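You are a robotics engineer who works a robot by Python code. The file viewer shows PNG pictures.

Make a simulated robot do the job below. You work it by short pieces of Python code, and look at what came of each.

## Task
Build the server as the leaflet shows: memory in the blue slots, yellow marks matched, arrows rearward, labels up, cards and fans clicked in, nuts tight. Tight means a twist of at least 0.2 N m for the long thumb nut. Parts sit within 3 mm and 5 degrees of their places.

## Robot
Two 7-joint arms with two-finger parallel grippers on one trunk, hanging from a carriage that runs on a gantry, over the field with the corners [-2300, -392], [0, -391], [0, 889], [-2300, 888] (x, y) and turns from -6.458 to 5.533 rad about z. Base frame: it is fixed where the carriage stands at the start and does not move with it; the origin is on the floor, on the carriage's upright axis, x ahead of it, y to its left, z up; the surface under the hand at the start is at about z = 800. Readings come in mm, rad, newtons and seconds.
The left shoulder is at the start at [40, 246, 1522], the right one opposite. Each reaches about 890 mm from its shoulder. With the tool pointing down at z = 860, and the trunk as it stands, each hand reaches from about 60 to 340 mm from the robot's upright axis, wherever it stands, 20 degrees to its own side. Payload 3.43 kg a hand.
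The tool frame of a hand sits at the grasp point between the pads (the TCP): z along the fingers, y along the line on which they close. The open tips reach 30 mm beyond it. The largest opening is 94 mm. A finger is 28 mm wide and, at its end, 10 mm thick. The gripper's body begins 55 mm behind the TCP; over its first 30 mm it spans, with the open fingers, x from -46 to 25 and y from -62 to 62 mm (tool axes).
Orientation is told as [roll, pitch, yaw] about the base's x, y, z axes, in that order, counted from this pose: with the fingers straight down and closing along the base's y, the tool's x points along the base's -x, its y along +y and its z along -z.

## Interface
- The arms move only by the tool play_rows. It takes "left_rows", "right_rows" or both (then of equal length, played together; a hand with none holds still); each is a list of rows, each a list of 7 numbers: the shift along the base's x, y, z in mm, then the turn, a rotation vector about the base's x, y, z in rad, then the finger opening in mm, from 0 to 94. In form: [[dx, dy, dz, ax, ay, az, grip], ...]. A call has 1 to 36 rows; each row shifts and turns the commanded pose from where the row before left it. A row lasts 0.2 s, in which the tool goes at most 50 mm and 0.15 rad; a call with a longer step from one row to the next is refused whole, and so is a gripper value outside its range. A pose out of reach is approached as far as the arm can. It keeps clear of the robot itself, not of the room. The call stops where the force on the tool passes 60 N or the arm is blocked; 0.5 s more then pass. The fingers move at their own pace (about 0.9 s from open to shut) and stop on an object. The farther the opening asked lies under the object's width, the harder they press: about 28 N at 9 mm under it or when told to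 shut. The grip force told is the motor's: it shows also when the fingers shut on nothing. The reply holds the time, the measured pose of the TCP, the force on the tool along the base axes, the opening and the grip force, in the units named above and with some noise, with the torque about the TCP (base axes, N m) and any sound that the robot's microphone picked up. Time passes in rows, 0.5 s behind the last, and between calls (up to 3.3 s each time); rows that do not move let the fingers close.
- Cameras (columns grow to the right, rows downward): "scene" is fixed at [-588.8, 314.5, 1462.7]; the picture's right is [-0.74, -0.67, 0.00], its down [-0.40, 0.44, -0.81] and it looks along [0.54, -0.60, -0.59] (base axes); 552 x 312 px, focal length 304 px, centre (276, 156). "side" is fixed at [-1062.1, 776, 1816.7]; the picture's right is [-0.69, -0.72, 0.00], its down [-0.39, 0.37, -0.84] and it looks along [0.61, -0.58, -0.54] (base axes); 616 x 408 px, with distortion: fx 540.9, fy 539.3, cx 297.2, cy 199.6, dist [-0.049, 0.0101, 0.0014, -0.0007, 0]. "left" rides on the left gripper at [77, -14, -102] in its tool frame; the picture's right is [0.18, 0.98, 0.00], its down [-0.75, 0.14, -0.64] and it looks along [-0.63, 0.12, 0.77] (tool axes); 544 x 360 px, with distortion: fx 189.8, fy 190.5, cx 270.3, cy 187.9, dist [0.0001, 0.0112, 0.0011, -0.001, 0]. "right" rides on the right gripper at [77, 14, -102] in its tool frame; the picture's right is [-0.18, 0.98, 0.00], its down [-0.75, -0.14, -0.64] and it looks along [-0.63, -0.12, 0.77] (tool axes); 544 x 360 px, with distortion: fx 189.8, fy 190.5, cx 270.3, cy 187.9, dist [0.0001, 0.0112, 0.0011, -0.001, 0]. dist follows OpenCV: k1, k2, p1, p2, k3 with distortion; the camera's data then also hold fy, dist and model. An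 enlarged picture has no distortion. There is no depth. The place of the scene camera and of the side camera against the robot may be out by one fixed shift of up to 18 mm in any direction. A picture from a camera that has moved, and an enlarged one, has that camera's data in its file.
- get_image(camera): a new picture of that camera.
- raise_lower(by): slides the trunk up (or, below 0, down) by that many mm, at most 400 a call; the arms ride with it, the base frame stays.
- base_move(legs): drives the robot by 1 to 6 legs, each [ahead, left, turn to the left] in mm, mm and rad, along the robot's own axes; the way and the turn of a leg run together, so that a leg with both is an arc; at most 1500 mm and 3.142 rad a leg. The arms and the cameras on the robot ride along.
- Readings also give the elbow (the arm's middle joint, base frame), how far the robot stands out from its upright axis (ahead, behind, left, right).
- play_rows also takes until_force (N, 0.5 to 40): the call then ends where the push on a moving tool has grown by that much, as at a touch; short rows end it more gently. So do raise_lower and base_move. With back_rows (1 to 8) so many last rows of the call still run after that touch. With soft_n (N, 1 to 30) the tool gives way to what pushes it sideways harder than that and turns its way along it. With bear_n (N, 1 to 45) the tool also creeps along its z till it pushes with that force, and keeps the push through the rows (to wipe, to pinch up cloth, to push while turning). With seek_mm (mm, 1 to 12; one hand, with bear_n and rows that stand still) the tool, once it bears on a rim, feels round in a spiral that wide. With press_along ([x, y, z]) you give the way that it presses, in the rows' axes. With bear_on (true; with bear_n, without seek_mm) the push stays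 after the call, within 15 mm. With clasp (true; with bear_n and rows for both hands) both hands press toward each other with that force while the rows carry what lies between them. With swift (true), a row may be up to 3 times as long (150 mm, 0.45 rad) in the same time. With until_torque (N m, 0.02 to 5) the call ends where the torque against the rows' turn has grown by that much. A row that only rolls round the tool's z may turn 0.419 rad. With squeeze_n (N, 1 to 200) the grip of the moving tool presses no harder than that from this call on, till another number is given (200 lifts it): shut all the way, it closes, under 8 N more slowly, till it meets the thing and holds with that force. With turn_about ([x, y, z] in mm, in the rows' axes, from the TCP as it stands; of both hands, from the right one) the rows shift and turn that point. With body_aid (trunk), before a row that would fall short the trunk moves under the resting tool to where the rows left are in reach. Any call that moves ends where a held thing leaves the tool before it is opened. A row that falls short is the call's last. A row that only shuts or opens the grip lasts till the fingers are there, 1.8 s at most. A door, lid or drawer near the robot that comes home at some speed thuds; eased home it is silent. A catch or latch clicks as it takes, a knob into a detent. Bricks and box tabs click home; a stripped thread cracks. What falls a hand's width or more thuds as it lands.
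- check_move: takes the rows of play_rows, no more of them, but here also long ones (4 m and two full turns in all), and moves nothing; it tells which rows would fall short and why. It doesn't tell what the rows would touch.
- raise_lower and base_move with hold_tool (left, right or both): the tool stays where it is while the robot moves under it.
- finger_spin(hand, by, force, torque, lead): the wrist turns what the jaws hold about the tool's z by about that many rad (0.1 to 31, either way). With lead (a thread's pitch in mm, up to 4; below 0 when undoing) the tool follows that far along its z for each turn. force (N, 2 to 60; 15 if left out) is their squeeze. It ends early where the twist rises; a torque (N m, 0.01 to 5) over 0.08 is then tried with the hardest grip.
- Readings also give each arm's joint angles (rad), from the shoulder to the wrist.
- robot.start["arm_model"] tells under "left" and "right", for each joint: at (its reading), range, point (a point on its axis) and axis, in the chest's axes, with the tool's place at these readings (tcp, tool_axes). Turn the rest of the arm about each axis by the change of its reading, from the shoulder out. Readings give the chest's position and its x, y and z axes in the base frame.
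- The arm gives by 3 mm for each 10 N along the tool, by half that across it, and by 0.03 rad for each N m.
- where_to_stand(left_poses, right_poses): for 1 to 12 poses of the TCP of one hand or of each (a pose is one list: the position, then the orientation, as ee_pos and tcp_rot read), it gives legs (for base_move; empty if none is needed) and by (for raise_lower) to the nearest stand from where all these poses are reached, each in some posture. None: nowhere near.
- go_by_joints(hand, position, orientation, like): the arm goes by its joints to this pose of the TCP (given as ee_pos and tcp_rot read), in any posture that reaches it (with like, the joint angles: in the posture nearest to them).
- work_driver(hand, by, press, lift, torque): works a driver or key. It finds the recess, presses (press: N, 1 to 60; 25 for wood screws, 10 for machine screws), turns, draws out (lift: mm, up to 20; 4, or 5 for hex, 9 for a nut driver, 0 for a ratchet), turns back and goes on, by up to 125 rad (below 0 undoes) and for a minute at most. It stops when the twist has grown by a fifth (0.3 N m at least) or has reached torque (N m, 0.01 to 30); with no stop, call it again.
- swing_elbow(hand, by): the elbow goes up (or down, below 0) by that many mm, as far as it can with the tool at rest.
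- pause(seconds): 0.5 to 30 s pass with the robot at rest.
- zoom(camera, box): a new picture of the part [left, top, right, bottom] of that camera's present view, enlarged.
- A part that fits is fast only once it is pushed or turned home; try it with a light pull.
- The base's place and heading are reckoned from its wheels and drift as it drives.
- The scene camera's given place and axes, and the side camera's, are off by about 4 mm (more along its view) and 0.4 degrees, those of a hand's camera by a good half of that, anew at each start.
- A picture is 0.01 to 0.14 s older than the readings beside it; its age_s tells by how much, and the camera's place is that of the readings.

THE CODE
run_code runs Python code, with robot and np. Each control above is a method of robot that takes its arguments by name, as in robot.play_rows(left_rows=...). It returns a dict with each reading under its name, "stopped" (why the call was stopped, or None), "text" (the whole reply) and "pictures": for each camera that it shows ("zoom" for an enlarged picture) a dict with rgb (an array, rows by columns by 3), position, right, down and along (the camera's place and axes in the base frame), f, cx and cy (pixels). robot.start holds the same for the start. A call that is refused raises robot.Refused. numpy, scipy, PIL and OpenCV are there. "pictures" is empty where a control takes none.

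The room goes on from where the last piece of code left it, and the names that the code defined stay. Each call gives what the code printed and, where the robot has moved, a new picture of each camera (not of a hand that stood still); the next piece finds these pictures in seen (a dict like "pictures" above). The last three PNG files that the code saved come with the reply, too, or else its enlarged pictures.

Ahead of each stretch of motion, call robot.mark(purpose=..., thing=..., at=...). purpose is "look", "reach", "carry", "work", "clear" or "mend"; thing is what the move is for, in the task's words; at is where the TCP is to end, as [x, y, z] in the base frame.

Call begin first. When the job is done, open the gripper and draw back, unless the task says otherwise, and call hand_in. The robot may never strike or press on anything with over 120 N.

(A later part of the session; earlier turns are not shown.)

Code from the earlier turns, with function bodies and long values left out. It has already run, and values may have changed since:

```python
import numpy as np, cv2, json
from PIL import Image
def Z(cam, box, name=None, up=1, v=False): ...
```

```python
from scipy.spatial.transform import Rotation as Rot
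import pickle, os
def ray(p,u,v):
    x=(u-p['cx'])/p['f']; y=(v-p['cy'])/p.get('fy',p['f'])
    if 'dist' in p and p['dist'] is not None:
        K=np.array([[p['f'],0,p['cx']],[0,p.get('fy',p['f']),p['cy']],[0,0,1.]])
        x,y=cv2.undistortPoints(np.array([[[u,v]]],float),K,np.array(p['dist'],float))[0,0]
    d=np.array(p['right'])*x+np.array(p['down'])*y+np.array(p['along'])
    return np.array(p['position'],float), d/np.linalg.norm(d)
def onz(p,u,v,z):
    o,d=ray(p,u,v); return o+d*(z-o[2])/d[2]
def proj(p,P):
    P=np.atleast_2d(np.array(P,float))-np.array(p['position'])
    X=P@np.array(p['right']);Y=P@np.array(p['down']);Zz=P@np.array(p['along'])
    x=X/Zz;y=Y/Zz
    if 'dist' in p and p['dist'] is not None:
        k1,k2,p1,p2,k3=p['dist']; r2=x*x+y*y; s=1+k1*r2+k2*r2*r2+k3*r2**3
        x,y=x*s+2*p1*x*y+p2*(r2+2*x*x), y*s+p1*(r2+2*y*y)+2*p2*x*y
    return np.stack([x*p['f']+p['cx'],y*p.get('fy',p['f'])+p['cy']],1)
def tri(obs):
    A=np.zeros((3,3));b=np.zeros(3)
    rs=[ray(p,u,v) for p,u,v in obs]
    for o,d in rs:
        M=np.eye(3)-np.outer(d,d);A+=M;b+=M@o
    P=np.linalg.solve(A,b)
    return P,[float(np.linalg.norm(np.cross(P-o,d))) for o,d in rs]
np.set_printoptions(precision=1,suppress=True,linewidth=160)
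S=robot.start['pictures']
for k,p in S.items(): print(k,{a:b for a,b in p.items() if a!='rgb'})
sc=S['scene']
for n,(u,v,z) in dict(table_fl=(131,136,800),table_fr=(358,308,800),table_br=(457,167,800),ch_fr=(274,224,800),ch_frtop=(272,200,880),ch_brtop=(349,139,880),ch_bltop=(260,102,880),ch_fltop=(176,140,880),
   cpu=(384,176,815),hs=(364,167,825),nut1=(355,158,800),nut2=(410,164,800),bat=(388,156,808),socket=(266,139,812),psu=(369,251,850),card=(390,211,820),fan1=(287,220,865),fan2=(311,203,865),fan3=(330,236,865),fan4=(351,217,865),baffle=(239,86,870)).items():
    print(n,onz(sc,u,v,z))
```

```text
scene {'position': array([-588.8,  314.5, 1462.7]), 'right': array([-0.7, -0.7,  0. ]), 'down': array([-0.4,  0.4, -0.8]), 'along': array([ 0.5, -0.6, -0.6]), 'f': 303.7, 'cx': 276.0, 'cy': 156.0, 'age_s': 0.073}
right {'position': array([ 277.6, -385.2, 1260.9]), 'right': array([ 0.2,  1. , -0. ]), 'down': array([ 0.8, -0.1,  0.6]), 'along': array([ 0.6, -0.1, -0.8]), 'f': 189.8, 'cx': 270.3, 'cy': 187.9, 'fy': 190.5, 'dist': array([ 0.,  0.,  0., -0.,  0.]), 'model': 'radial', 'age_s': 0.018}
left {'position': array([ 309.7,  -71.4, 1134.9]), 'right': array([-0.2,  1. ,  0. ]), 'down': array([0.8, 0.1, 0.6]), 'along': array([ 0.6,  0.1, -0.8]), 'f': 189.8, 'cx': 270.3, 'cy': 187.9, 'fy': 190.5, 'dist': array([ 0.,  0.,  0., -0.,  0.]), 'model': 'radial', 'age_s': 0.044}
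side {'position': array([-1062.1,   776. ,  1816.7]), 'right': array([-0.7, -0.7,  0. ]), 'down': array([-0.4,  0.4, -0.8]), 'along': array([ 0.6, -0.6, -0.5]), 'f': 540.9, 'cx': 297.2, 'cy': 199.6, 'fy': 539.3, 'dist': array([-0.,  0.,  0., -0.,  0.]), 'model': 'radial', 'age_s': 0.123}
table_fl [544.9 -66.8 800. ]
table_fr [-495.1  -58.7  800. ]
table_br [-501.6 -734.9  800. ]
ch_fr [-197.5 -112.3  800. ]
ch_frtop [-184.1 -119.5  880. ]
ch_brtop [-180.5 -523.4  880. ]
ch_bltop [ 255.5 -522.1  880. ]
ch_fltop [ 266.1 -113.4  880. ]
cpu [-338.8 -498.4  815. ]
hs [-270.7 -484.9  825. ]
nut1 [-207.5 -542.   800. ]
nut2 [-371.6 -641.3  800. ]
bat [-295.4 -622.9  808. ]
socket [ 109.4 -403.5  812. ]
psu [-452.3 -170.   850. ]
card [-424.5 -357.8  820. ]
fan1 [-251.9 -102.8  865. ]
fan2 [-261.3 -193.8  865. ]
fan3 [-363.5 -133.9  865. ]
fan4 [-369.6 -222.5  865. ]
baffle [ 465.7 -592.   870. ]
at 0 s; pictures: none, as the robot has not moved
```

```python
import time
SZ={'scene':(552,312),'side':(616,408),'left':(544,360),'right':(544,360)}
def mosaic(cam, box, k=6):
    W,H=SZ[cam]; tw=int(np.ceil(W/k)); th=int(np.ceil(H/k))
    l,t,r,b=box
    def starts(a,b_,w,M):
        n=max(1,int(np.ceil((b_-a-w)/(w*0.85)))+1)
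        s=np.linspace(a,max(a,b_-w),n) if n>1 else [a]
        return [int(min(max(0,round(v)),M-w)) for v in s]
    tiles=[]
    for y in starts(t,b,th,H):
        for x in starts(l,r,tw,W):
            tiles.append(robot.zoom(camera=cam,box=[x,y,x+tw,y+th])['pictures']['zoom'])
    F=float(np.median([q['f'] for q in tiles]))
    xs=[];ys=[]
    for q in tiles:
        h,w=q['rgb'].shape[:2]
        xs+=[(0-q['cx'])/q['f']*F,(w-q['cx'])/q['f']*F]; ys+=[(0-q['cy'])/q['f']*F,(h-q['cy'])/q['f']*F]
    cx=-np.floor(min(xs)); cy=-np.floor(min(ys)); Wm=int(max(xs)+cx)+1; Hm=int(max(ys)+cy)+1
    acc=np.zeros((Hm,Wm,3),np.float32); wt=np.zeros((Hm,Wm),np.float32)
    for q in tiles:
        s=F/q['f']; h,w=q['rgb'].shape[:2]
        # continuous coords: pixel centre = index+0.5
        M=np.array([[s,0,s*(0.5-q['cx'])+cx-0.5],[0,s,s*(0.5-q['cy'])+cy-0.5]])
        ww=np.minimum.outer(np.minimum(np.arange(h),np.arange(h)[::-1]),np.minimum(np.arange(w),np.arange(w)[::-1])).astype(np.float32)+0.01
        ww=np.minimum(ww,20)
        a=cv2.warpAffine(q['rgb'].astype(np.float32),M,(Wm,Hm),flags=cv2.INTER_CUBIC,borderMode=cv2.BORDER_REPLICATE)
        m=cv2.warpAffine(ww,M,(Wm,Hm),flags=cv2.INTER_LINEAR)
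        acc+=a*m[...,None]; wt+=m
    im=np.clip(acc/np.maximum(wt,1e-6)[...,None],0,255).astype(np.uint8)
    q=tiles[0]
    P=dict(rgb=im,f=F,cx=float(cx)-0.5,cy=float(cy)-0.5,cam=cam,n=len(tiles))
    for kk in ('position','right','down','along'): P[kk]=np.mean([np.array(q[kk],float) for q in tiles],0)
    return P
t0=time.time()
M={}
M['sc0']=mosaic('scene',[120,70,470,312])
print(time.time()-t0,M['sc0']['rgb'].shape,M['sc0']['n'])
M['sd0']=mosaic('side',[160,110,510,325])
M['r0']=mosaic('right',[60,0,460,200])
M['l0']=mosaic('left',[0,0,290,180])
print(time.time()-t0)
def show(p,name,box=None,s=None,maxw=1400):
    im=p['rgb'] if isinstance(p,dict) else p
    if box is not None: im=im[box[1]:box[3],box[0]:box[2]]
    if s is None: s=min(1,maxw/im.shape[1])
    im=cv2.resize(im,None,fx=s,fy=s,interpolation=cv2.INTER_AREA if s<1 else cv2.INTER_CUBIC)
    Image.fromarray(im).save(name); print(name,'scale',s,im.shape)
show(M['sc0'],'a.png');show(M['r0'],'b.png');show(M['l0'],'c.png')
```

```text
20.362730503082275 (1453, 2102, 3) 30
60.49543333053589
a.png scale 0.6660323501427212 (968, 1400, 3)
b.png scale 0.5889777029869584 (701, 1400, 3)
c.png scale 0.8269344359125812 (884, 1400, 3)
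at 0 s; pictures: a.png, b.png, c.png
```

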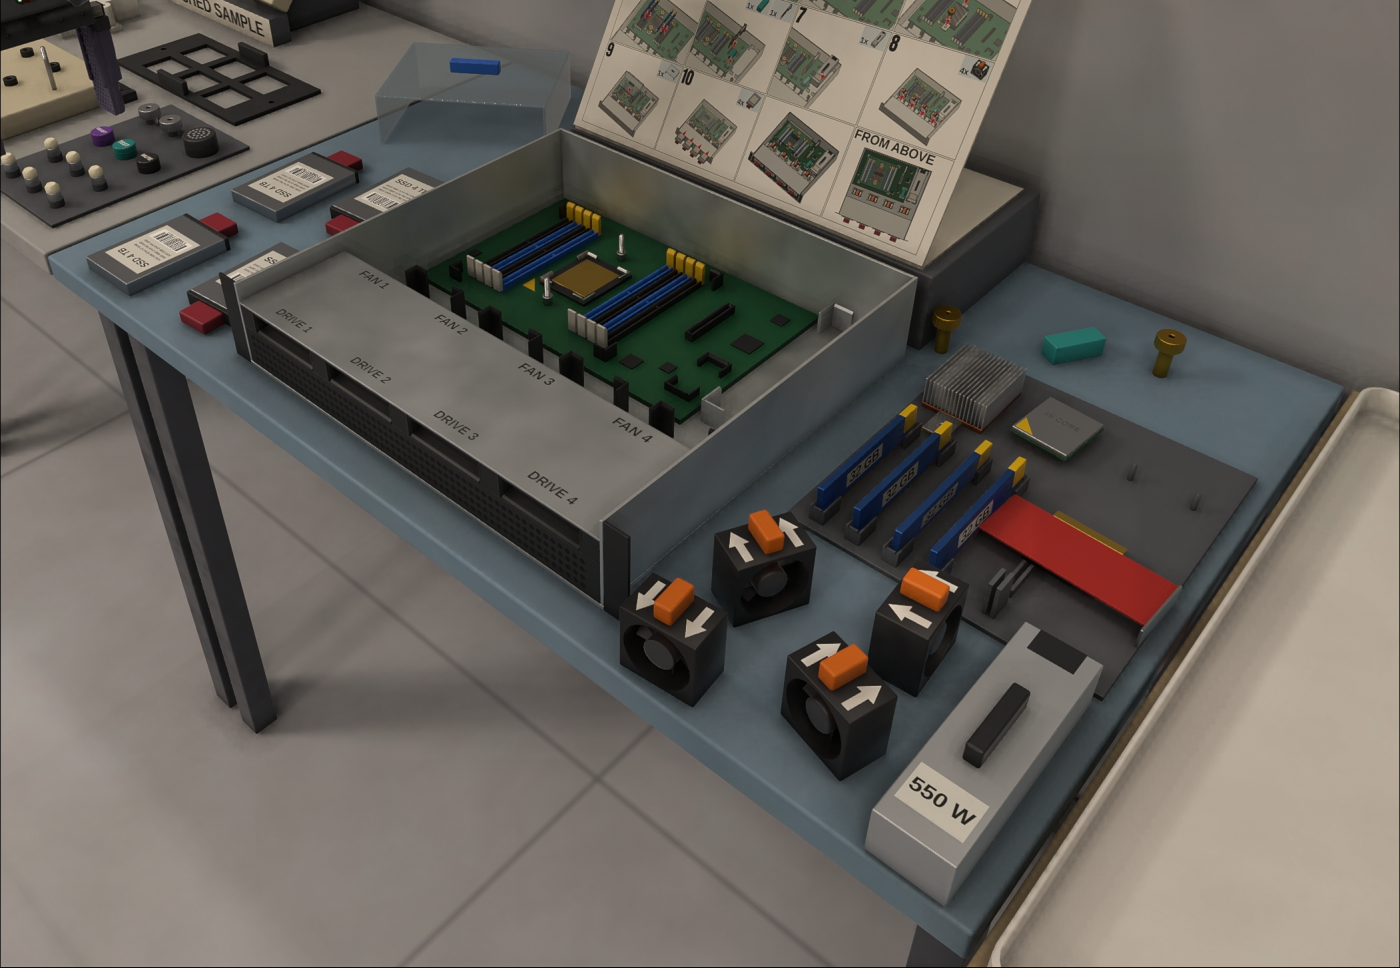

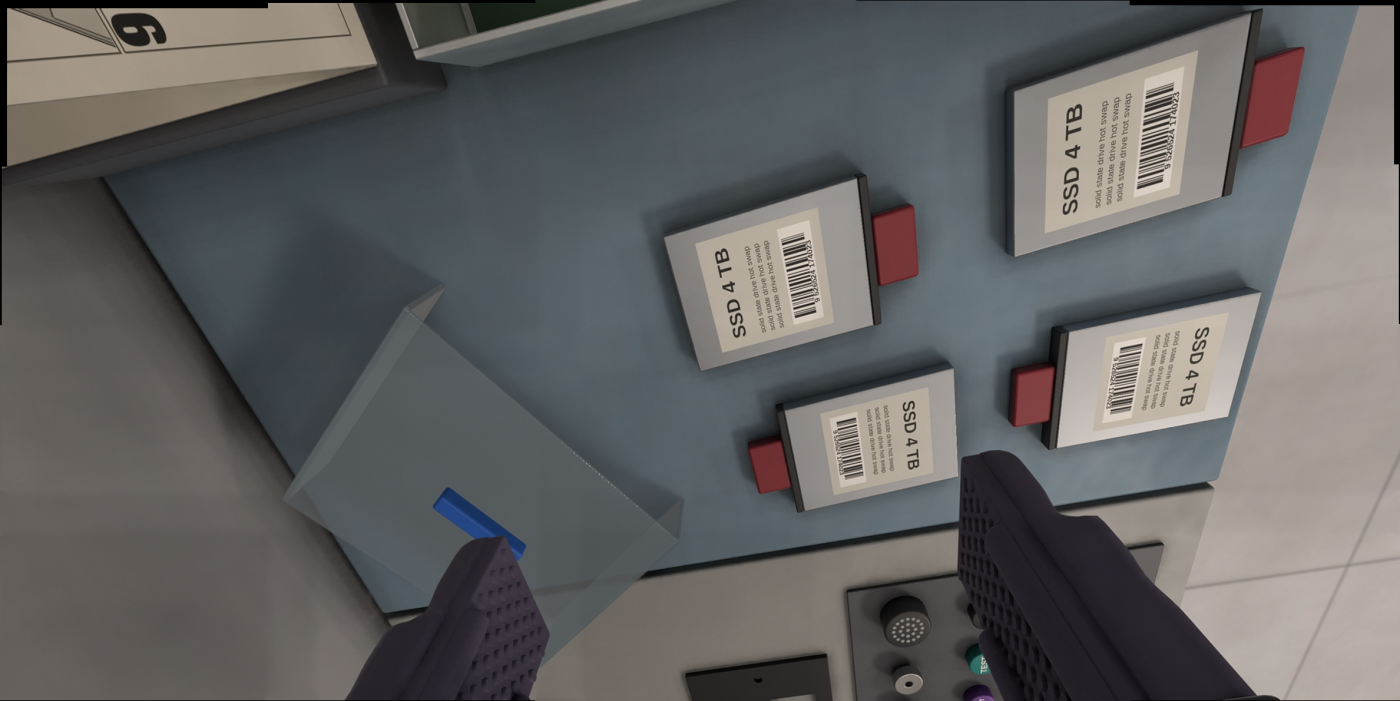

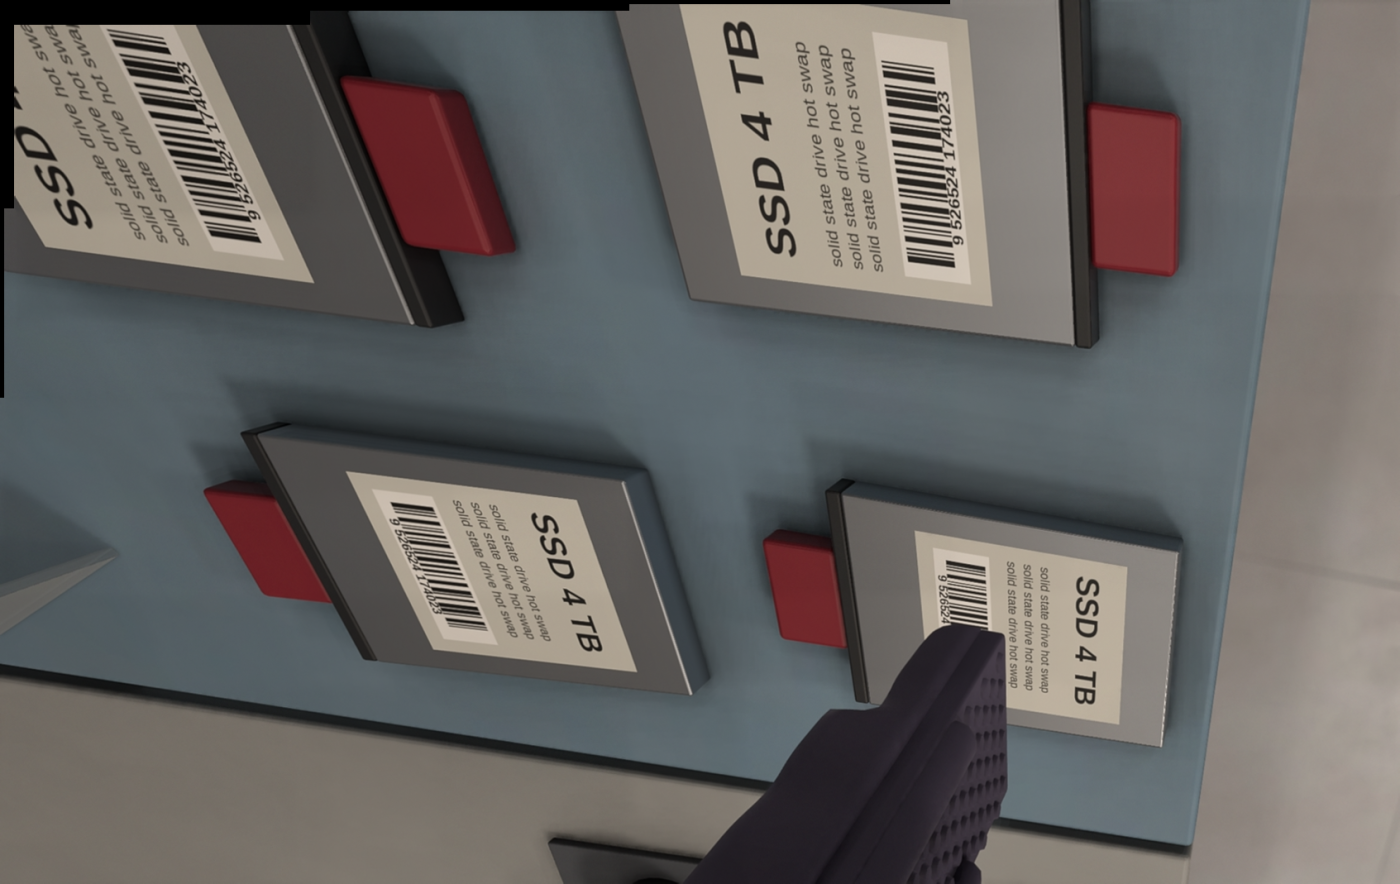

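```python
def plane_img(p,O,ex,ey,ar,br,res):
    # image columns run along ex (a), rows run along -ey (b)
    a=np.arange(ar[0],ar[1],1/res)+0.5/res; b=np.arange(br[1],br[0],-1/res)-0.5/res
    A,B=np.meshgrid(a,b)
    P=np.array(O,float)+A[...,None]*np.array(ex,float)+B[...,None]*np.array(ey,float)
    uv=proj(p,P.reshape(-1,3)).reshape(A.shape+(2,)).astype(np.float32)
    return cv2.remap(p['rgb'],uv[...,0],uv[...,1],cv2.INTER_CUBIC)
def grid(im,ar,br,res,step,lines=True):
    im=np.ascontiguousarray(im).copy(); ov=im.copy()
    for x in np.arange(np.ceil(ar[0]/step)*step,ar[1],step):
        u=int(round((x-ar[0])*res-0.5)); cv2.line(ov,(u,0),(u,im.shape[0] if lines else 8),(255,255,0),1)
    for y in np.arange(np.ceil(br[0]/step)*step,br[1],step):
        v=int(round((br[1]-y)*res-0.5)); cv2.line(ov,(0,v),(im.shape[1] if lines else 8,v),(255,255,0),1)
    im=cv2.addWeighted(ov,0.3,im,0.7,0)
    for x in np.arange(np.ceil(ar[0]/step)*step,ar[1],step):
        u=int(round((x-ar[0])*res)); cv2.putText(im,'%g'%x,(u+2,12),cv2.FONT_HERSHEY_SIMPLEX,0.4,(255,255,0),1,cv2.LINE_AA)
    for y in np.arange(np.ceil(br[0]/step)*step,br[1],step):
        v=int(round((br[1]-y)*res)); cv2.putText(im,'%g'%y,(2,v-2),cv2.FONT_HERSHEY_SIMPLEX,0.4,(255,255,0),1,cv2.LINE_AA)
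    return im
def gam(im,g): 
    return (255*(im/255.)**g).astype(np.uint8) if g!=1 else im
def ortho(p,z,xr,yr,res,step=20,g=1,lines=True):
    im=gam(plane_img(p,[0,0,z],[1,0,0],[0,1,0],xr,yr,res),g)
    return grid(im,xr,yr,res,step,lines) if step else im
def save(name,*ims,ax=1):
    if ax==1:
        h=max(i.shape[0] for i in ims); ims=[np.pad(i,((0,h-i.shape[0]),(0,4),(0,0))) for i in ims]
    else:
        w=max(i.shape[1] for i in ims); ims=[np.pad(i,((0,4),(0,w-i.shape[1]),(0,0))) for i in ims]
    Image.fromarray(np.concatenate(ims,ax)).save(name)
xr=(260,580);yr=(-460,-40)
save('a.png',ortho(M['r0'],815,xr,yr,2.2),ortho(M['l0'],815,xr,yr,2.2))
save('b.png',ortho(M['sc0'],815,xr,yr,2.2),ortho(M['sd0'],815,xr,yr,2.2))
```

```text
at 0 s; pictures: a.png, b.png
```

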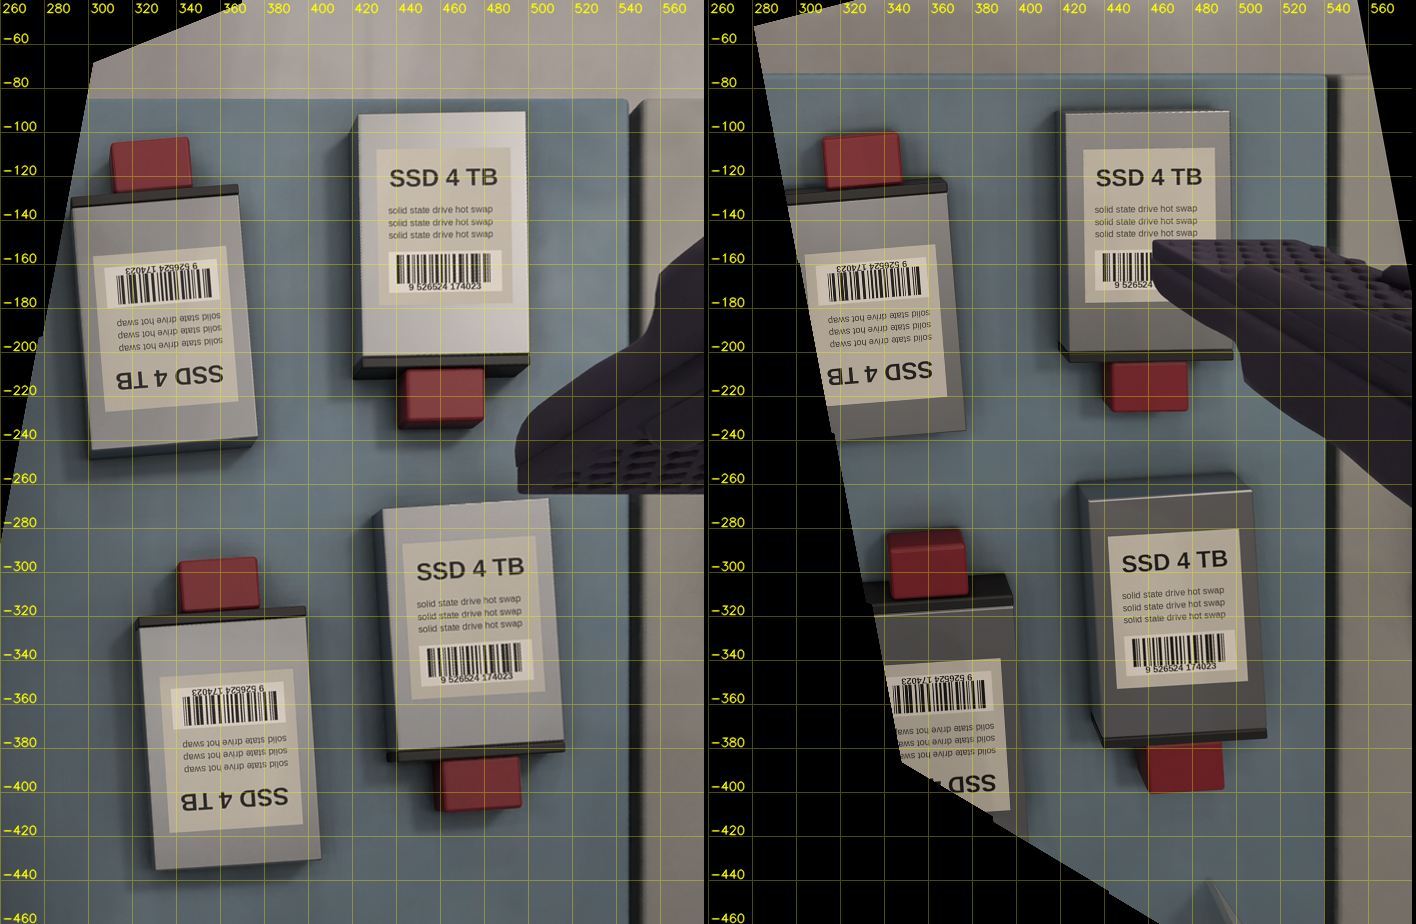

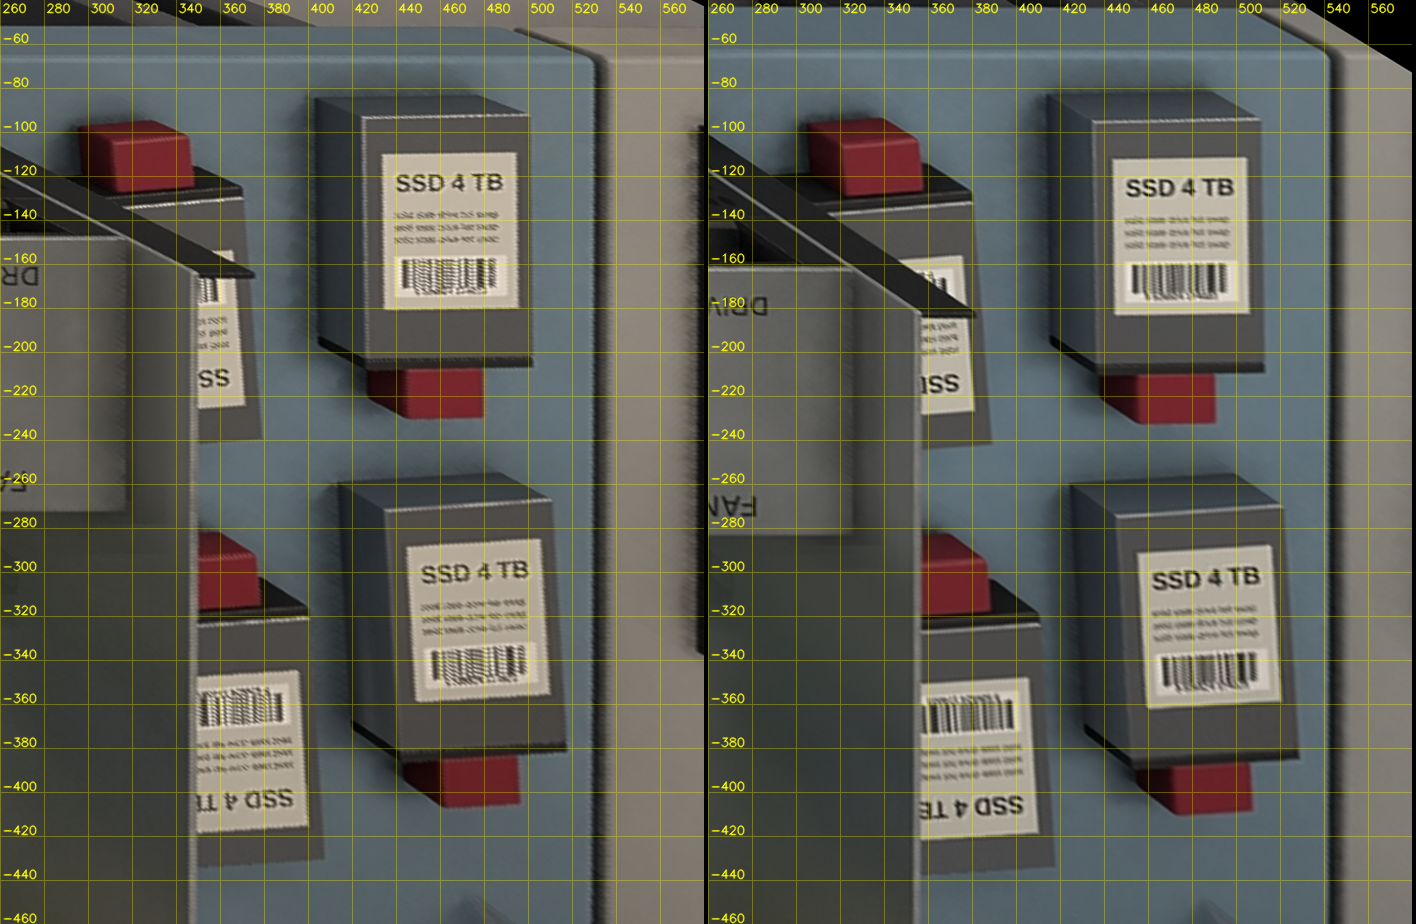

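```python
save('a.png',ortho(M['sc0'],808,(-200,280),(-540,-200),2.8,g=0.7))
save('b.png',ortho(M['sc0'],803,(-540,-170),(-700,-50),1.8,g=0.7))
```

```text
at 0 s; pictures: a.png, b.png
```

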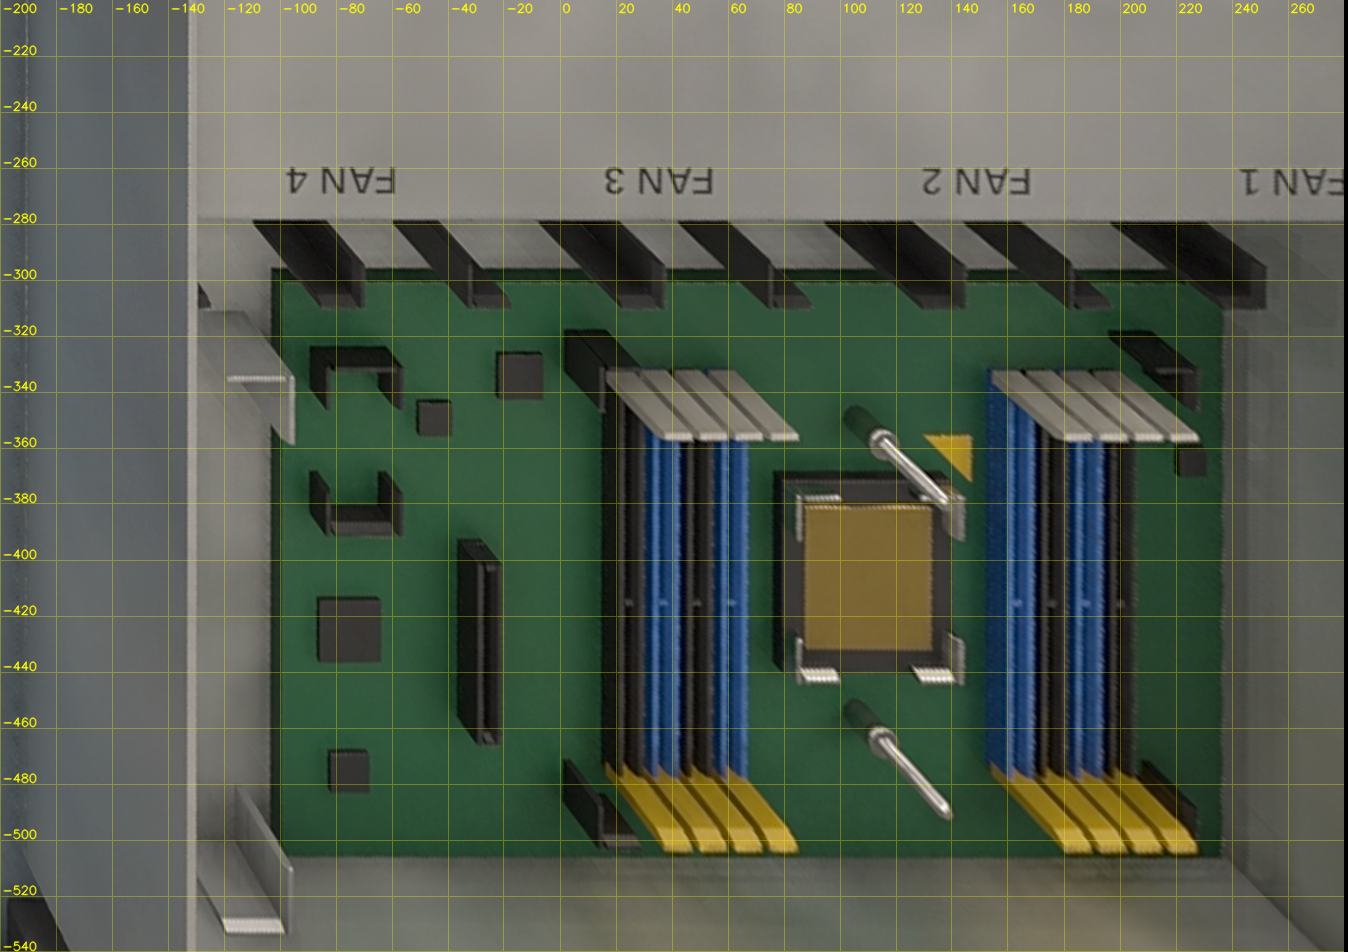

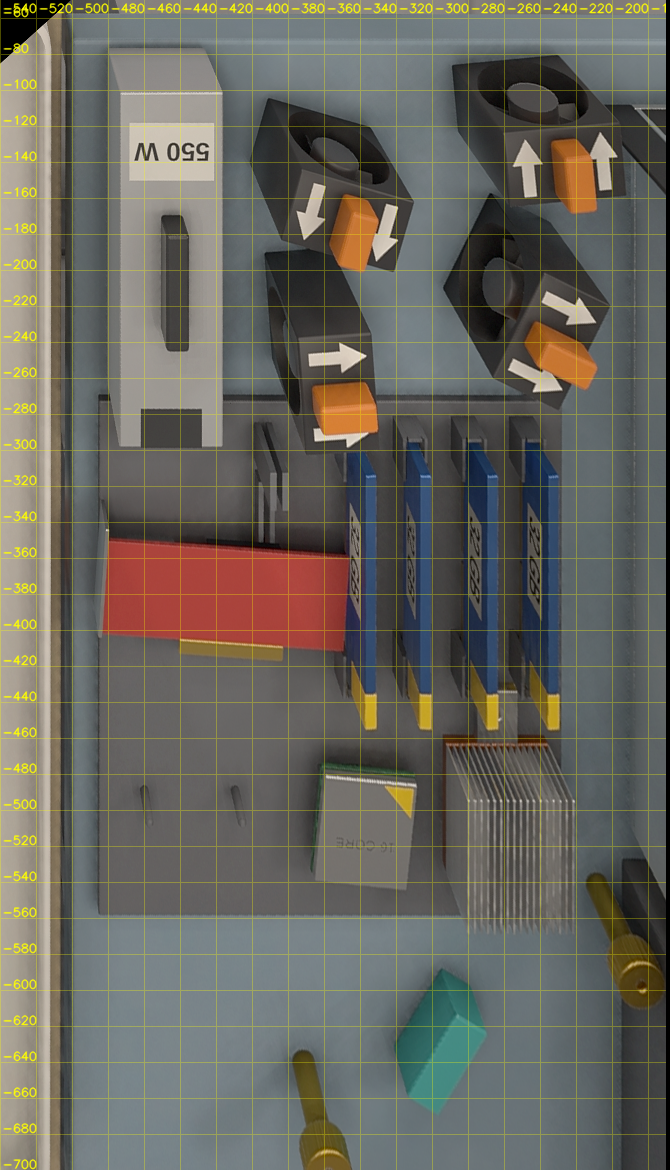

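```python
def onplane(p,u,v,ax,val):
    o,d=ray(p,u,v); return o+d*(val-o[ax])/d[ax]
sd=S['side']
for uv in [(200,86),(292,57),(205,3),(298,30)]: print(uv,onplane(sd,*uv,0,-94))
AM=robot.start['arm_model']
R0=np.diag([-1.,1,-1])
def Rrpy(r,p,y): return Rot.from_euler('xyz',[r,p,y]).as_matrix()@R0
def rpy(R): return Rot.from_matrix(R@R0.T).as_euler('xyz')
def rodr(a,t):
    K=np.array([[0,-a[2],a[1]],[a[2],0,-a[0]],[-a[1],a[0],0]]); return np.eye(3)+np.sin(t)*K+(1-np.cos(t))*K@K
def fk(h,q,full=False):
    m=AM[h]; R=np.eye(3); t=np.zeros(3); pts=[];axs=[]
    for i in range(7):
        a=np.array(m['axis'][i]);a=a/np.linalg.norm(a);p=np.array(m['point'][i])
        pts.append(R@p+t);axs.append(R@a)
        Ri=rodr(a,q[i]-m['at'][i]); t=R@(p-Ri@p)+t; R=R@Ri
    P=R@np.array(m['tcp'])+t; RR=R@np.array(m['tool_axes']).T
    return (P,RR,np.array(pts),np.array(axs)) if full else (P,RR)
def ik(h,P,R,q0,it=80,pref=None):
    rg=np.array(AM[h]['range']); q=np.array(q0,float)
    for k in range(it):
        p,r,pts,axs=fk(h,q,True)
        e=np.r_[(P-p)/300,Rot.from_matrix(R@r.T).as_rotvec()]
        J=np.vstack([np.cross(axs,p-pts).T/300,axs.T])
        Jp=J.T@np.linalg.inv(J@J.T+1e-4*np.eye(6))
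        dq=Jp@e
        if k<it-15:
            lo=q-rg[:,0];hi=rg[:,1]-q
            g=np.where(lo<0.5,(0.5-lo),0)-np.where(hi<0.5,(0.5-hi),0)
            dq+=(np.eye(7)-Jp@J)@(g*0.5)
        n=np.abs(dq).max()
        if n>0.3: dq*=0.3/n
        q=np.clip(q+dq,rg[:,0],rg[:,1])
    p,r,pts,axs=fk(h,q,True)
    err=np.linalg.norm(P-p)+300*np.linalg.norm(Rot.from_matrix(R@r.T).as_rotvec())
    marg=np.minimum(q-rg[:,0],rg[:,1]-q)
    return q,err,marg,pts
def tochest(st,P,R):
    Rz=rodr([0,0,1],st[3]); return Rz.T@(np.array(P,float)-np.array(st[:3])),Rz.T@R
for h in ('left','right'):
    print(h,fk(h,np.zeros(7),True))
H=-np.pi/2
Rp={'cpu':(-340,-500,840,H),'sock':(106,-403,842,H),'nut1':(-208,-540,870,H),'nut2':(-372,-640,870,H),'stud':(106,-457,890,H),'dimm':(-250,-360,850,H),'slot':(180,-404,855,H),'slotHi':(180,-404,980,H),'psu':(-455,-170,880,H),'psuHi':(-455,-170,1000,H),'fan1':(-250,-100,895,H),'fan1Hi':(-250,-100,1000,H),'fanP':(190,-265,900,H),'fanP4':(-120,-265,1000,H)}
seeds=[[0.3,0.5,0,1.4,0,-1.,0],[0.0,1.0,0.5,1.6,0,-0.8,0.5],AM['right']['at'],[0.3,0.5,0,1.4,0,1.,0],[0.0,1.2,-0.5,1.6,0,0.8,0.5]]
np.set_printoptions(precision=2)
for st in [(0,-60,1400,H),(-40,0,1400,H),(0,-100,1470,H)]:
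    print(st)
    for n,(x,y,z,yw) in Rp.items():
        P,R=tochest(st,(x,y,z),Rrpy(0,0,yw))
        res=[ik('right',P,R,s) for s in seeds]
        res=[r for r in res if r[1]<2]
        if not res: print('  ',n,'NO'); continue
        r=max(res,key=lambda r:r[2].min())
        print('  ',n,r[0],'m %.2f'%r[2].min(),'elbow',r[3][3].round())
```

```text
(200, 86) [ -94.   148.6 1388.8]
(292, 57) [ -94.  -129.  1392.4]
(205, 3) [ -94.   116.8 1562. ]
(298, 30) [ -94.  -149.7 1456. ]
left (array([  40. ,  246.2, -890. ]), array([[-1., -0., -0.],
       [-0.,  1.,  0.],
       [ 0.,  0., -1.]]), array([[  40. ,  173.2,    0. ],
       [  40. ,  246.2,    0. ],
       [  40. ,  246.2, -101.7],
       [  71.3,  246.2, -338.8],
       [  40. ,  246.3, -621.8],
       [  40. ,  246.2, -700. ],
       [  40. ,  246.2, -755. ]]), array([[ 0., -1.,  0.],
       [ 1.,  0., -0.],
       [ 0., -0.,  1.],
       [-0., -1., -0.],
       [ 1., -0., -0.],
       [-0., -1., -0.],
       [ 0., -0.,  1.]]))
right (array([  39.8, -246.2, -890. ]), array([[-1., -0., -0.],
       [-0.,  1., -0.],
       [ 0., -0., -1.]]), array([[  40. , -173.2,    0. ],
       [  40. , -246.2,    0. ],
       [  40. , -246.3, -101.6],
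       [  71.2, -246.2, -338.8],
       [  39.8, -246.2, -621.9],
       [  39.9, -246.2, -700. ],
       [  39.9, -246.2, -755. ]]), array([[ 0., -1.,  0.],
       [-1.,  0.,  0.],
       [-0.,  0., -1.],
       [ 0., -1., -0.],
       [-1.,  0.,  0.],
       [ 0., -1., -0.],
       [-0., -0., -1.]]))
(0, -60, 1400, -1.5707963267948966)
   cpu [ 0.13  0.08  0.35  1.4  -0.97 -1.54  0.61] m 0.47 elbow [ 112. -284. -330.]
   sock [ 0.17 -0.16 -0.8   1.3  -0.36 -1.53  1.17] m 0.24 elbow [ 119. -170. -322.]
   nut1 [ 1.25  0.53 -1.93  1.37 -1.01 -0.17  2.41] m 0.46 elbow [ 328. -392. -108.]
   nut2 [ 0.61  0.27  0.08  0.77 -0.84 -1.34  0.6 ] m 0.62 elbow [ 253. -340. -248.]
   stud [ 0.24 -0.23 -0.72  1.3  -0.16 -1.63  0.91] m 0.17 elbow [ 140. -149. -310.]
   dimm [ 0.84  0.92 -1.65  1.89 -1.02 -0.61  2.38] m 0.45 elbow [ 210. -496. -156.]
   slot [ 0.3  -0.32 -0.88  1.06 -0.36 -1.48  1.28] m 0.08 elbow [ 151. -116. -294.]
   slotHi [ 0.34 -0.32 -1.09  1.38  0.59 -1.86  0.54] m 0.08 elbow [ 159. -113. -290.]
   psu [-0.65  1.7  -0.72  2.12 -0.22 -0.43  1.76] m 0.39 elbow [  73. -585.    5.]
   psuHi [-0.13  2.07 -1.17  2.43 -0.23 -0.34  1.84] m 0.09 elbow [  70. -558.  134.]
   fan1 [-0.65  1.19 -0.88  2.39 -0.02 -1.12  1.35] m 0.12 elbow [ -33. -552. -129.]
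   fan1Hi NO
   fanP [ 0.09 -0.2  -1.24  1.47  0.17 -1.7   1.08] m 0.20 elbow [  79. -149. -324.]
   fanP4 [-0.52  0.14 -0.44  2.45 -0.28 -1.94  0.71] m 0.06 elbow [-102. -281. -307.]
(-40, 0, 1400, -1.5707963267948966)
   cpu [ 0.26  0.1   0.17  1.24 -0.71 -1.5   0.52] m 0.50 elbow [ 157. -284. -317.]
   sock [ 0.41 -0.31 -0.77  0.92 -0.47 -1.4   1.27] m 0.09 elbow [ 187. -123. -281.]
   nut1 [ 0.39 -0.02 -0.08  1.16 -0.62 -1.55  0.69] m 0.39 elbow [ 198. -239. -301.]
   nut2 [ 0.81  0.11  0.09  0.48 -0.04 -1.29 -0.1 ] m 0.44 elbow [ 305. -286. -210.]
   stud [ 0.56 -0.36 -0.64  0.81 -0.62 -1.44  1.33] m 0.04 elbow [ 226. -109. -250.]
   dimm [ 1.07  0.72 -1.85  1.73 -1.   -0.46  2.51] m 0.46 elbow [ 278. -446. -139.]
   slot NO
   slotHi NO
   psu [-0.65  1.47 -0.36  2.12 -0.66 -0.53  1.83] m 0.40 elbow [  35. -582.  -54.]
   psuHi [-0.23  1.94 -0.76  2.44 -0.57 -0.38  2.11] m 0.08 elbow [  85. -570.   95.]
   fan1 [-0.78  0.54 -0.21  2.34 -1.04 -1.32  1.57] m 0.17 elbow [-145. -416. -230.]
   fan1Hi NO
   fanP [ 0.18 -0.37 -1.1   1.21  0.03 -1.62  1.1 ] m 0.03 elbow [ 110.  -97. -298.]
   fanP4 [-0.22  0.16 -0.62  2.28  0.   -2.01  0.64] m 0.00 elbow [  -9. -283. -335.]
(0, -100, 1470, -1.5707963267948966)
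   cpu [ 0.01  0.21  0.15  1.32 -0.79 -1.28  0.61] m 0.61 elbow [  75. -322. -330.]
   sock [ 0.24 -0.11 -0.98  1.11 -0.52 -1.3   1.47] m 0.29 elbow [ 135. -183. -321.]
   nut1 [ 0.09  0.08 -0.08  1.36 -0.61 -1.42  0.68] m 0.48 elbow [ 103. -270. -333.]
   nut2 [ 0.5   0.28  0.02  0.76 -0.69 -1.19  0.51] m 0.68 elbow [ 222. -341. -271.]
   stud [ 0.24 -0.17 -0.8   1.16 -0.45 -1.44  1.26] m 0.23 elbow [ 140. -167. -315.]
   dimm [-0.37  0.29 -0.08  1.75 -0.83 -1.25  0.99] m 0.64 elbow [ -49. -341. -314.]
   slot [ 0.32 -0.31 -1.03  0.86 -0.41 -1.26  1.45] m 0.09 elbow [ 154. -116. -293.]
   slotHi [ 0.18 -0.28 -1.02  1.36  0.11 -1.69  0.93] m 0.12 elbow [ 114. -128. -310.]
   psu [-0.65  1.45 -0.76  1.92 -0.17 -0.45  1.55] m 0.50 elbow [  19. -580.  -64.]
   psuHi [-0.65  1.91 -0.95  2.28  0.06 -0.44  1.74] m 0.24 elbow [ 109. -574.   60.]
   fan1 [-0.65  1.05 -1.02  2.15  0.27 -0.98  1.07] m 0.36 elbow [ -63. -526. -163.]
   fan1Hi [-0.63  1.22 -1.26  2.49  0.79 -1.09  0.73] m 0.03 elbow [ -38. -554. -123.]
   fanP [ 0.05 -0.19 -1.29  1.32  0.05 -1.51  1.24] m 0.22 elbow [  64. -154. -327.]
   fanP4 [-0.65  0.12 -0.31  2.32 -0.78 -1.7   1.09] m 0.19 elbow [-142. -277. -286.]
at 0 s; pictures: none, as the robot has not moved
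```

```python
Lp={'baf':(455,-585,900,-0.7-np.pi/2+np.pi/2),'bafP':(106,-403,910,0),'bafHi':(106,-403,1020,0),'card':(-32,-425,870,H),'cardHi':(-32,-400,1050,H)}
def best(h,st,x,y,z,yw,R=None,sd=None):
    P,R=tochest(st,(x,y,z),Rrpy(0,0,yw) if R is None else R)
    sd=sd or ([[0.3,0.5,0,1.4,0,-1.,0],[0.0,1.0,-0.7,1.8,0,-0.8,1.0]] if h=='right' else [[0.3,0.5,0,1.4,0,-1.,0],[0.0,1.0,-0.7,1.8,0,-0.8,1.0]])
    res=[ik(h,P,R,s,it=45) for s in sd]
    res=[r for r in res if r[1]<3]
    if not res: return None
    return max(res,key=lambda r:r[2].min())
t0=time.time()
for st in [(0,-80,1470,-1.57),(0,-80,1470,-1.35),(0,-40,1470,-1.15),(0,-100,1500,-1.25),(0,-140,1522,-1.35),(0,-40,1440,-1.3),(0,-140,1522,-1.57)]:
    o=[]
    for h,D in (('right',Rp),('left',Lp)):
        for n,v in D.items():
            r=best(h,st,*v); o.append('%s %s'%(n,'NO' if r is None else '%.2f'%r[2].min()))
    print(st,' | '.join(o))
print(time.time()-t0)
for i in range(3):
    r=robot.zoom(camera='right',box=[200,50,291,110]); p=r['pictures']['zoom']; print(p['position'],p['along']*1000,[k for k in r if k not in('pictures',)])
r=robot.get_image(camera='right'); print(r['text'])
# leaflet: bottom edge on y=-535, top corners share x with the bottom corners
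b=onplane(sc,351,138,1,-535); print(b, onplane(sc,386,51,0,b[0])); b=onplane(sc,263,102,1,-535); print(b,onplane(sc,288,30,0,b[0]))
```

```text
(0, -80, 1470, -1.57) cpu 0.48 | sock 0.25 | nut1 0.47 | nut2 0.57 | stud 0.21 | dimm 0.44 | slot 0.06 | slotHi 0.10 | psu 0.51 | psuHi 0.24 | fan1 0.35 | fan1Hi 0.02 | fanP 0.20 | fanP4 0.21 | baf 0.53 | bafP 0.44 | bafHi 0.13 | card 0.38 | cardHi 0.05
(0, -80, 1470, -1.35) cpu 0.47 | sock 0.38 | nut1 0.41 | nut2 0.62 | stud 0.33 | dimm 0.59 | slot 0.22 | slotHi 0.24 | psu 0.50 | psuHi 0.27 | fan1 0.39 | fan1Hi 0.06 | fanP 0.29 | fanP4 0.14 | baf 0.48 | bafP 0.43 | bafHi 0.13 | card 0.26 | cardHi 0.07
(0, -40, 1470, -1.15) cpu 0.55 | sock 0.45 | nut1 0.39 | nut2 0.66 | stud 0.40 | dimm 0.70 | slot 0.33 | slotHi 0.27 | psu 0.50 | psuHi 0.32 | fan1 0.40 | fan1Hi 0.07 | fanP 0.36 | fanP4 0.10 | baf NO | bafP 0.28 | bafHi 0.16 | card 0.04 | cardHi 0.12
(0, -100, 1500, -1.25) cpu 0.63 | sock 0.43 | nut1 0.40 | nut2 0.62 | stud 0.41 | dimm 0.74 | slot 0.28 | slotHi 0.30 | psu 0.50 | psuHi 0.39 | fan1 0.50 | fan1Hi 0.21 | fanP 0.32 | fanP4 0.19 | baf 0.38 | bafP 0.42 | bafHi 0.21 | card 0.22 | cardHi 0.16
(0, -140, 1522, -1.35) cpu 0.68 | sock 0.39 | nut1 0.50 | nut2 0.59 | stud 0.38 | dimm 0.79 | slot 0.21 | slotHi 0.27 | psu 0.50 | psuHi 0.43 | fan1 0.50 | fan1Hi 0.30 | fanP 0.27 | fanP4 0.25 | baf 0.59 | bafP 0.49 | bafHi 0.28 | card 0.33 | cardHi 0.19
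(0, -40, 1440, -1.3) cpu 0.43 | sock 0.37 | nut1 0.41 | nut2 0.59 | stud 0.31 | dimm 0.45 | slot 0.24 | slotHi 0.21 | psu 0.50 | psuHi 0.21 | fan1 0.27 | fan1Hi NO | fanP 0.30 | fanP4 0.07 | baf 0.23 | bafP 0.36 | bafHi 0.06 | card 0.17 | cardHi 0.03
(0, -140, 1522, -1.57) cpu 0.60 | sock 0.27 | nut1 0.55 | nut2 0.56 | stud 0.26 | dimm 0.81 | slot 0.05 | slotHi 0.16 | psu 0.50 | psuHi 0.38 | fan1 0.51 | fan1Hi 0.22 | fanP 0.20 | fanP4 0.30 | baf 0.49 | bafP 0.52 | bafHi 0.31 | card 0.44 | cardHi 0.19
10.873352766036987
[ 277.6 -385.2 1260.9] [ 631.7 -117.5 -766.2] ['stopped', 'text', '5.98 times; it has an f, cx and cy of its own']
[ 277.6 -385.2 1260.9] [ 631.7 -117.5 -766.2] ['stopped', 'text', '5.98 times; it has an f, cx and cy of its own']
[ 277.6 -385.2 1260.9] [ 631.7 -117.5 -766.2] ['stopped', 'text', '5.98 times; it has an f, cx and cy of its own']
taken
[-181.78 -535.    879.18] [-181.78 -680.77 1150.05]
[ 250.18 -535.    877.03] [ 250.18 -692.35 1143.37]
at 0 s; pictures: 101_zoom.png, 102_zoom.png, 103_zoom.png
```

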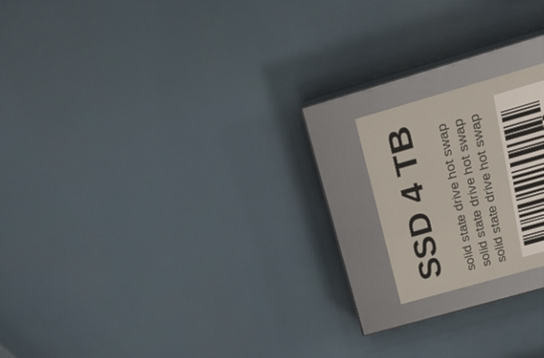

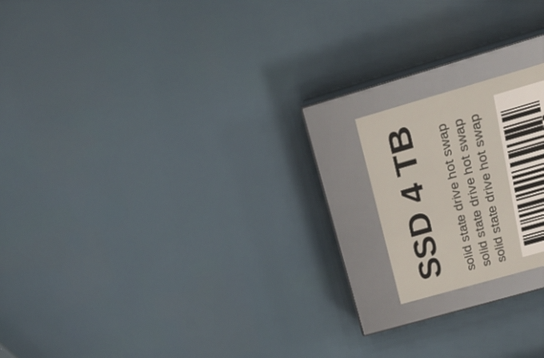

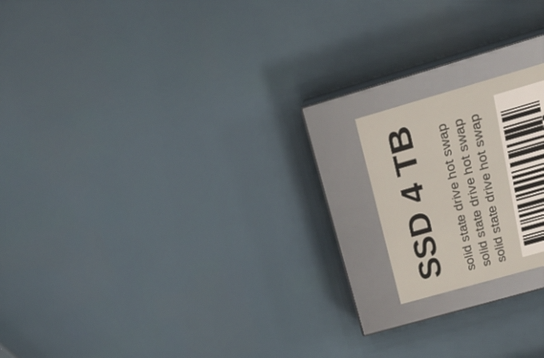

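```python
np.set_printoptions(precision=2,suppress=True,linewidth=160)
LAST={}
LOG=[]
def upd(r,v=True):
    for k,val in r.items():
        if k not in ('pictures','text'): LAST[k]=val
    LOG.append(r['text'])
    if v:
        print('t',r.get('clock'),'stopped:',r.get('stopped'))
        known=('clock','left_','right_','trunk travel','robot x','stands out','chest ')
        for ln in r['text'].split('\n'):
            if not ln.startswith(known): print('  >',ln)
        for h in (('left','right') if v is True else (v,)):
            if h+'_ee_pos' in r:
                print(' ',h,np.array(r[h+'_ee_pos']),'rpy',r[h+'_tcp_rot'],'F',r[h+'_wrist_force'],'T',r[h+'_wrist_torque'],'w',r[h+'_grip_width'],'gf',r[h+'_gripper_force'],'\n     q',r[h+'_joint angles'])
        if v is True: print('  base',r.get('robot x, y, heading'),'chest',r.get('chest position'))
    return r
upd(robot.start,False)
def pose(h): return np.array(LAST[h+'_ee_pos'],float),Rrpy(*LAST[h+'_tcp_rot'])
def snap(name,cam,box,k=6):
    P=mosaic(cam,box,k); P['q']={h:list(LAST[h+'_joint angles']) for h in('left','right')}
    P['pose']={h:pose(h) for h in('left','right')}; P['w']={h:LAST[h+'_grip_width'] for h in('left','right')}
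    P['chest']=(LAST['chest position'],LAST['chest axes']); P['clock']=LAST['clock']
    M[name]=P; return P
for n in ('sc0','sd0','r0','l0'):
    M[n]['pose']={h:pose(h) for h in('left','right')}; M[n]['w']={h:LAST[h+'_grip_width'] for h in('left','right')}
snap('sc0f','scene',[95,0,240,115]); snap('rf0','right',[130,120,450,250]); snap('lf0','left',[110,120,420,250])
robot.mark(purpose='reach',thing='processor (turn to face the bench)',at=[-310,-433,1158])
r=upd(robot.base_move(legs=[[0,0,-1.35]]))
print(r['text'])
```

```text
t 3.6 stopped: None
  left [  22.1 -391.3 1031.8] rpy [0.0, 0.0, -1.365] F [0.2, 0.5, -0.6] T [-0.02, -0.05, 0.01] w 94.2 gf 0.0 
     q [0.171, -0.126, -0.757, 1.517, 0.169, -1.73, 0.597]
  right [-318.8 -429.  1158.1] rpy [0.0, 0.0, -1.366] F [0.2, 0.4, 0.1] T [0.03, -0.03, -0.01] w 93.9 gf 0.1 
     q [-0.822, 2.157, 0.188, 2.115, -0.764, 0.005, 2.423]
  base [3.4, 4.7, -1.363] chest [-1.7, 0.1, 1522.3]
clock: 3.6
left_ee_pos: [22.1, -391.3, 1031.8]
left_tcp_rot: [0.0, 0.0, -1.365]
left_wrist_force: [0.2, 0.5, -0.6]
left_wrist_torque: [-0.02, -0.05, 0.01]
left_grip_width: 94.2
left_gripper_force: 0.0
left_joint angles: [0.171, -0.126, -0.757, 1.517, 0.169, -1.73, 0.597]
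left_elbow: [202.0, -78.3, 1196.0]
right_ee_pos: [-318.8, -429.0, 1158.1]
right_tcp_rot: [0.0, 0.0, -1.366]
right_wrist_force: [0.2, 0.4, 0.1]
right_wrist_torque: [0.03, -0.03, -0.01]
right_grip_width: 93.9
right_gripper_force: 0.1
right_joint angles: [-0.822, 2.157, 0.188, 2.115, -0.764, 0.005, 2.423]
right_elbow: [-471.3, -305.6, 1629.6]
trunk travel left (down, up): [-675.0, 106.0]
robot x, y, heading: [3.4, 4.7, -1.363]
stands out: [441.0, 94.0, 310.0, 610.0]
chest position: [-1.7, 0.1, 1522.3]
chest axes: [[0.2043, -0.9789, -0.0001], [0.9789, 0.2043, -0.0002], [0.0002, -0.0001, 1.0]]
at 4 s; pictures: scene, right, left, side, 132_zoom.png, 133_zoom.png, 134_zoom.png
```

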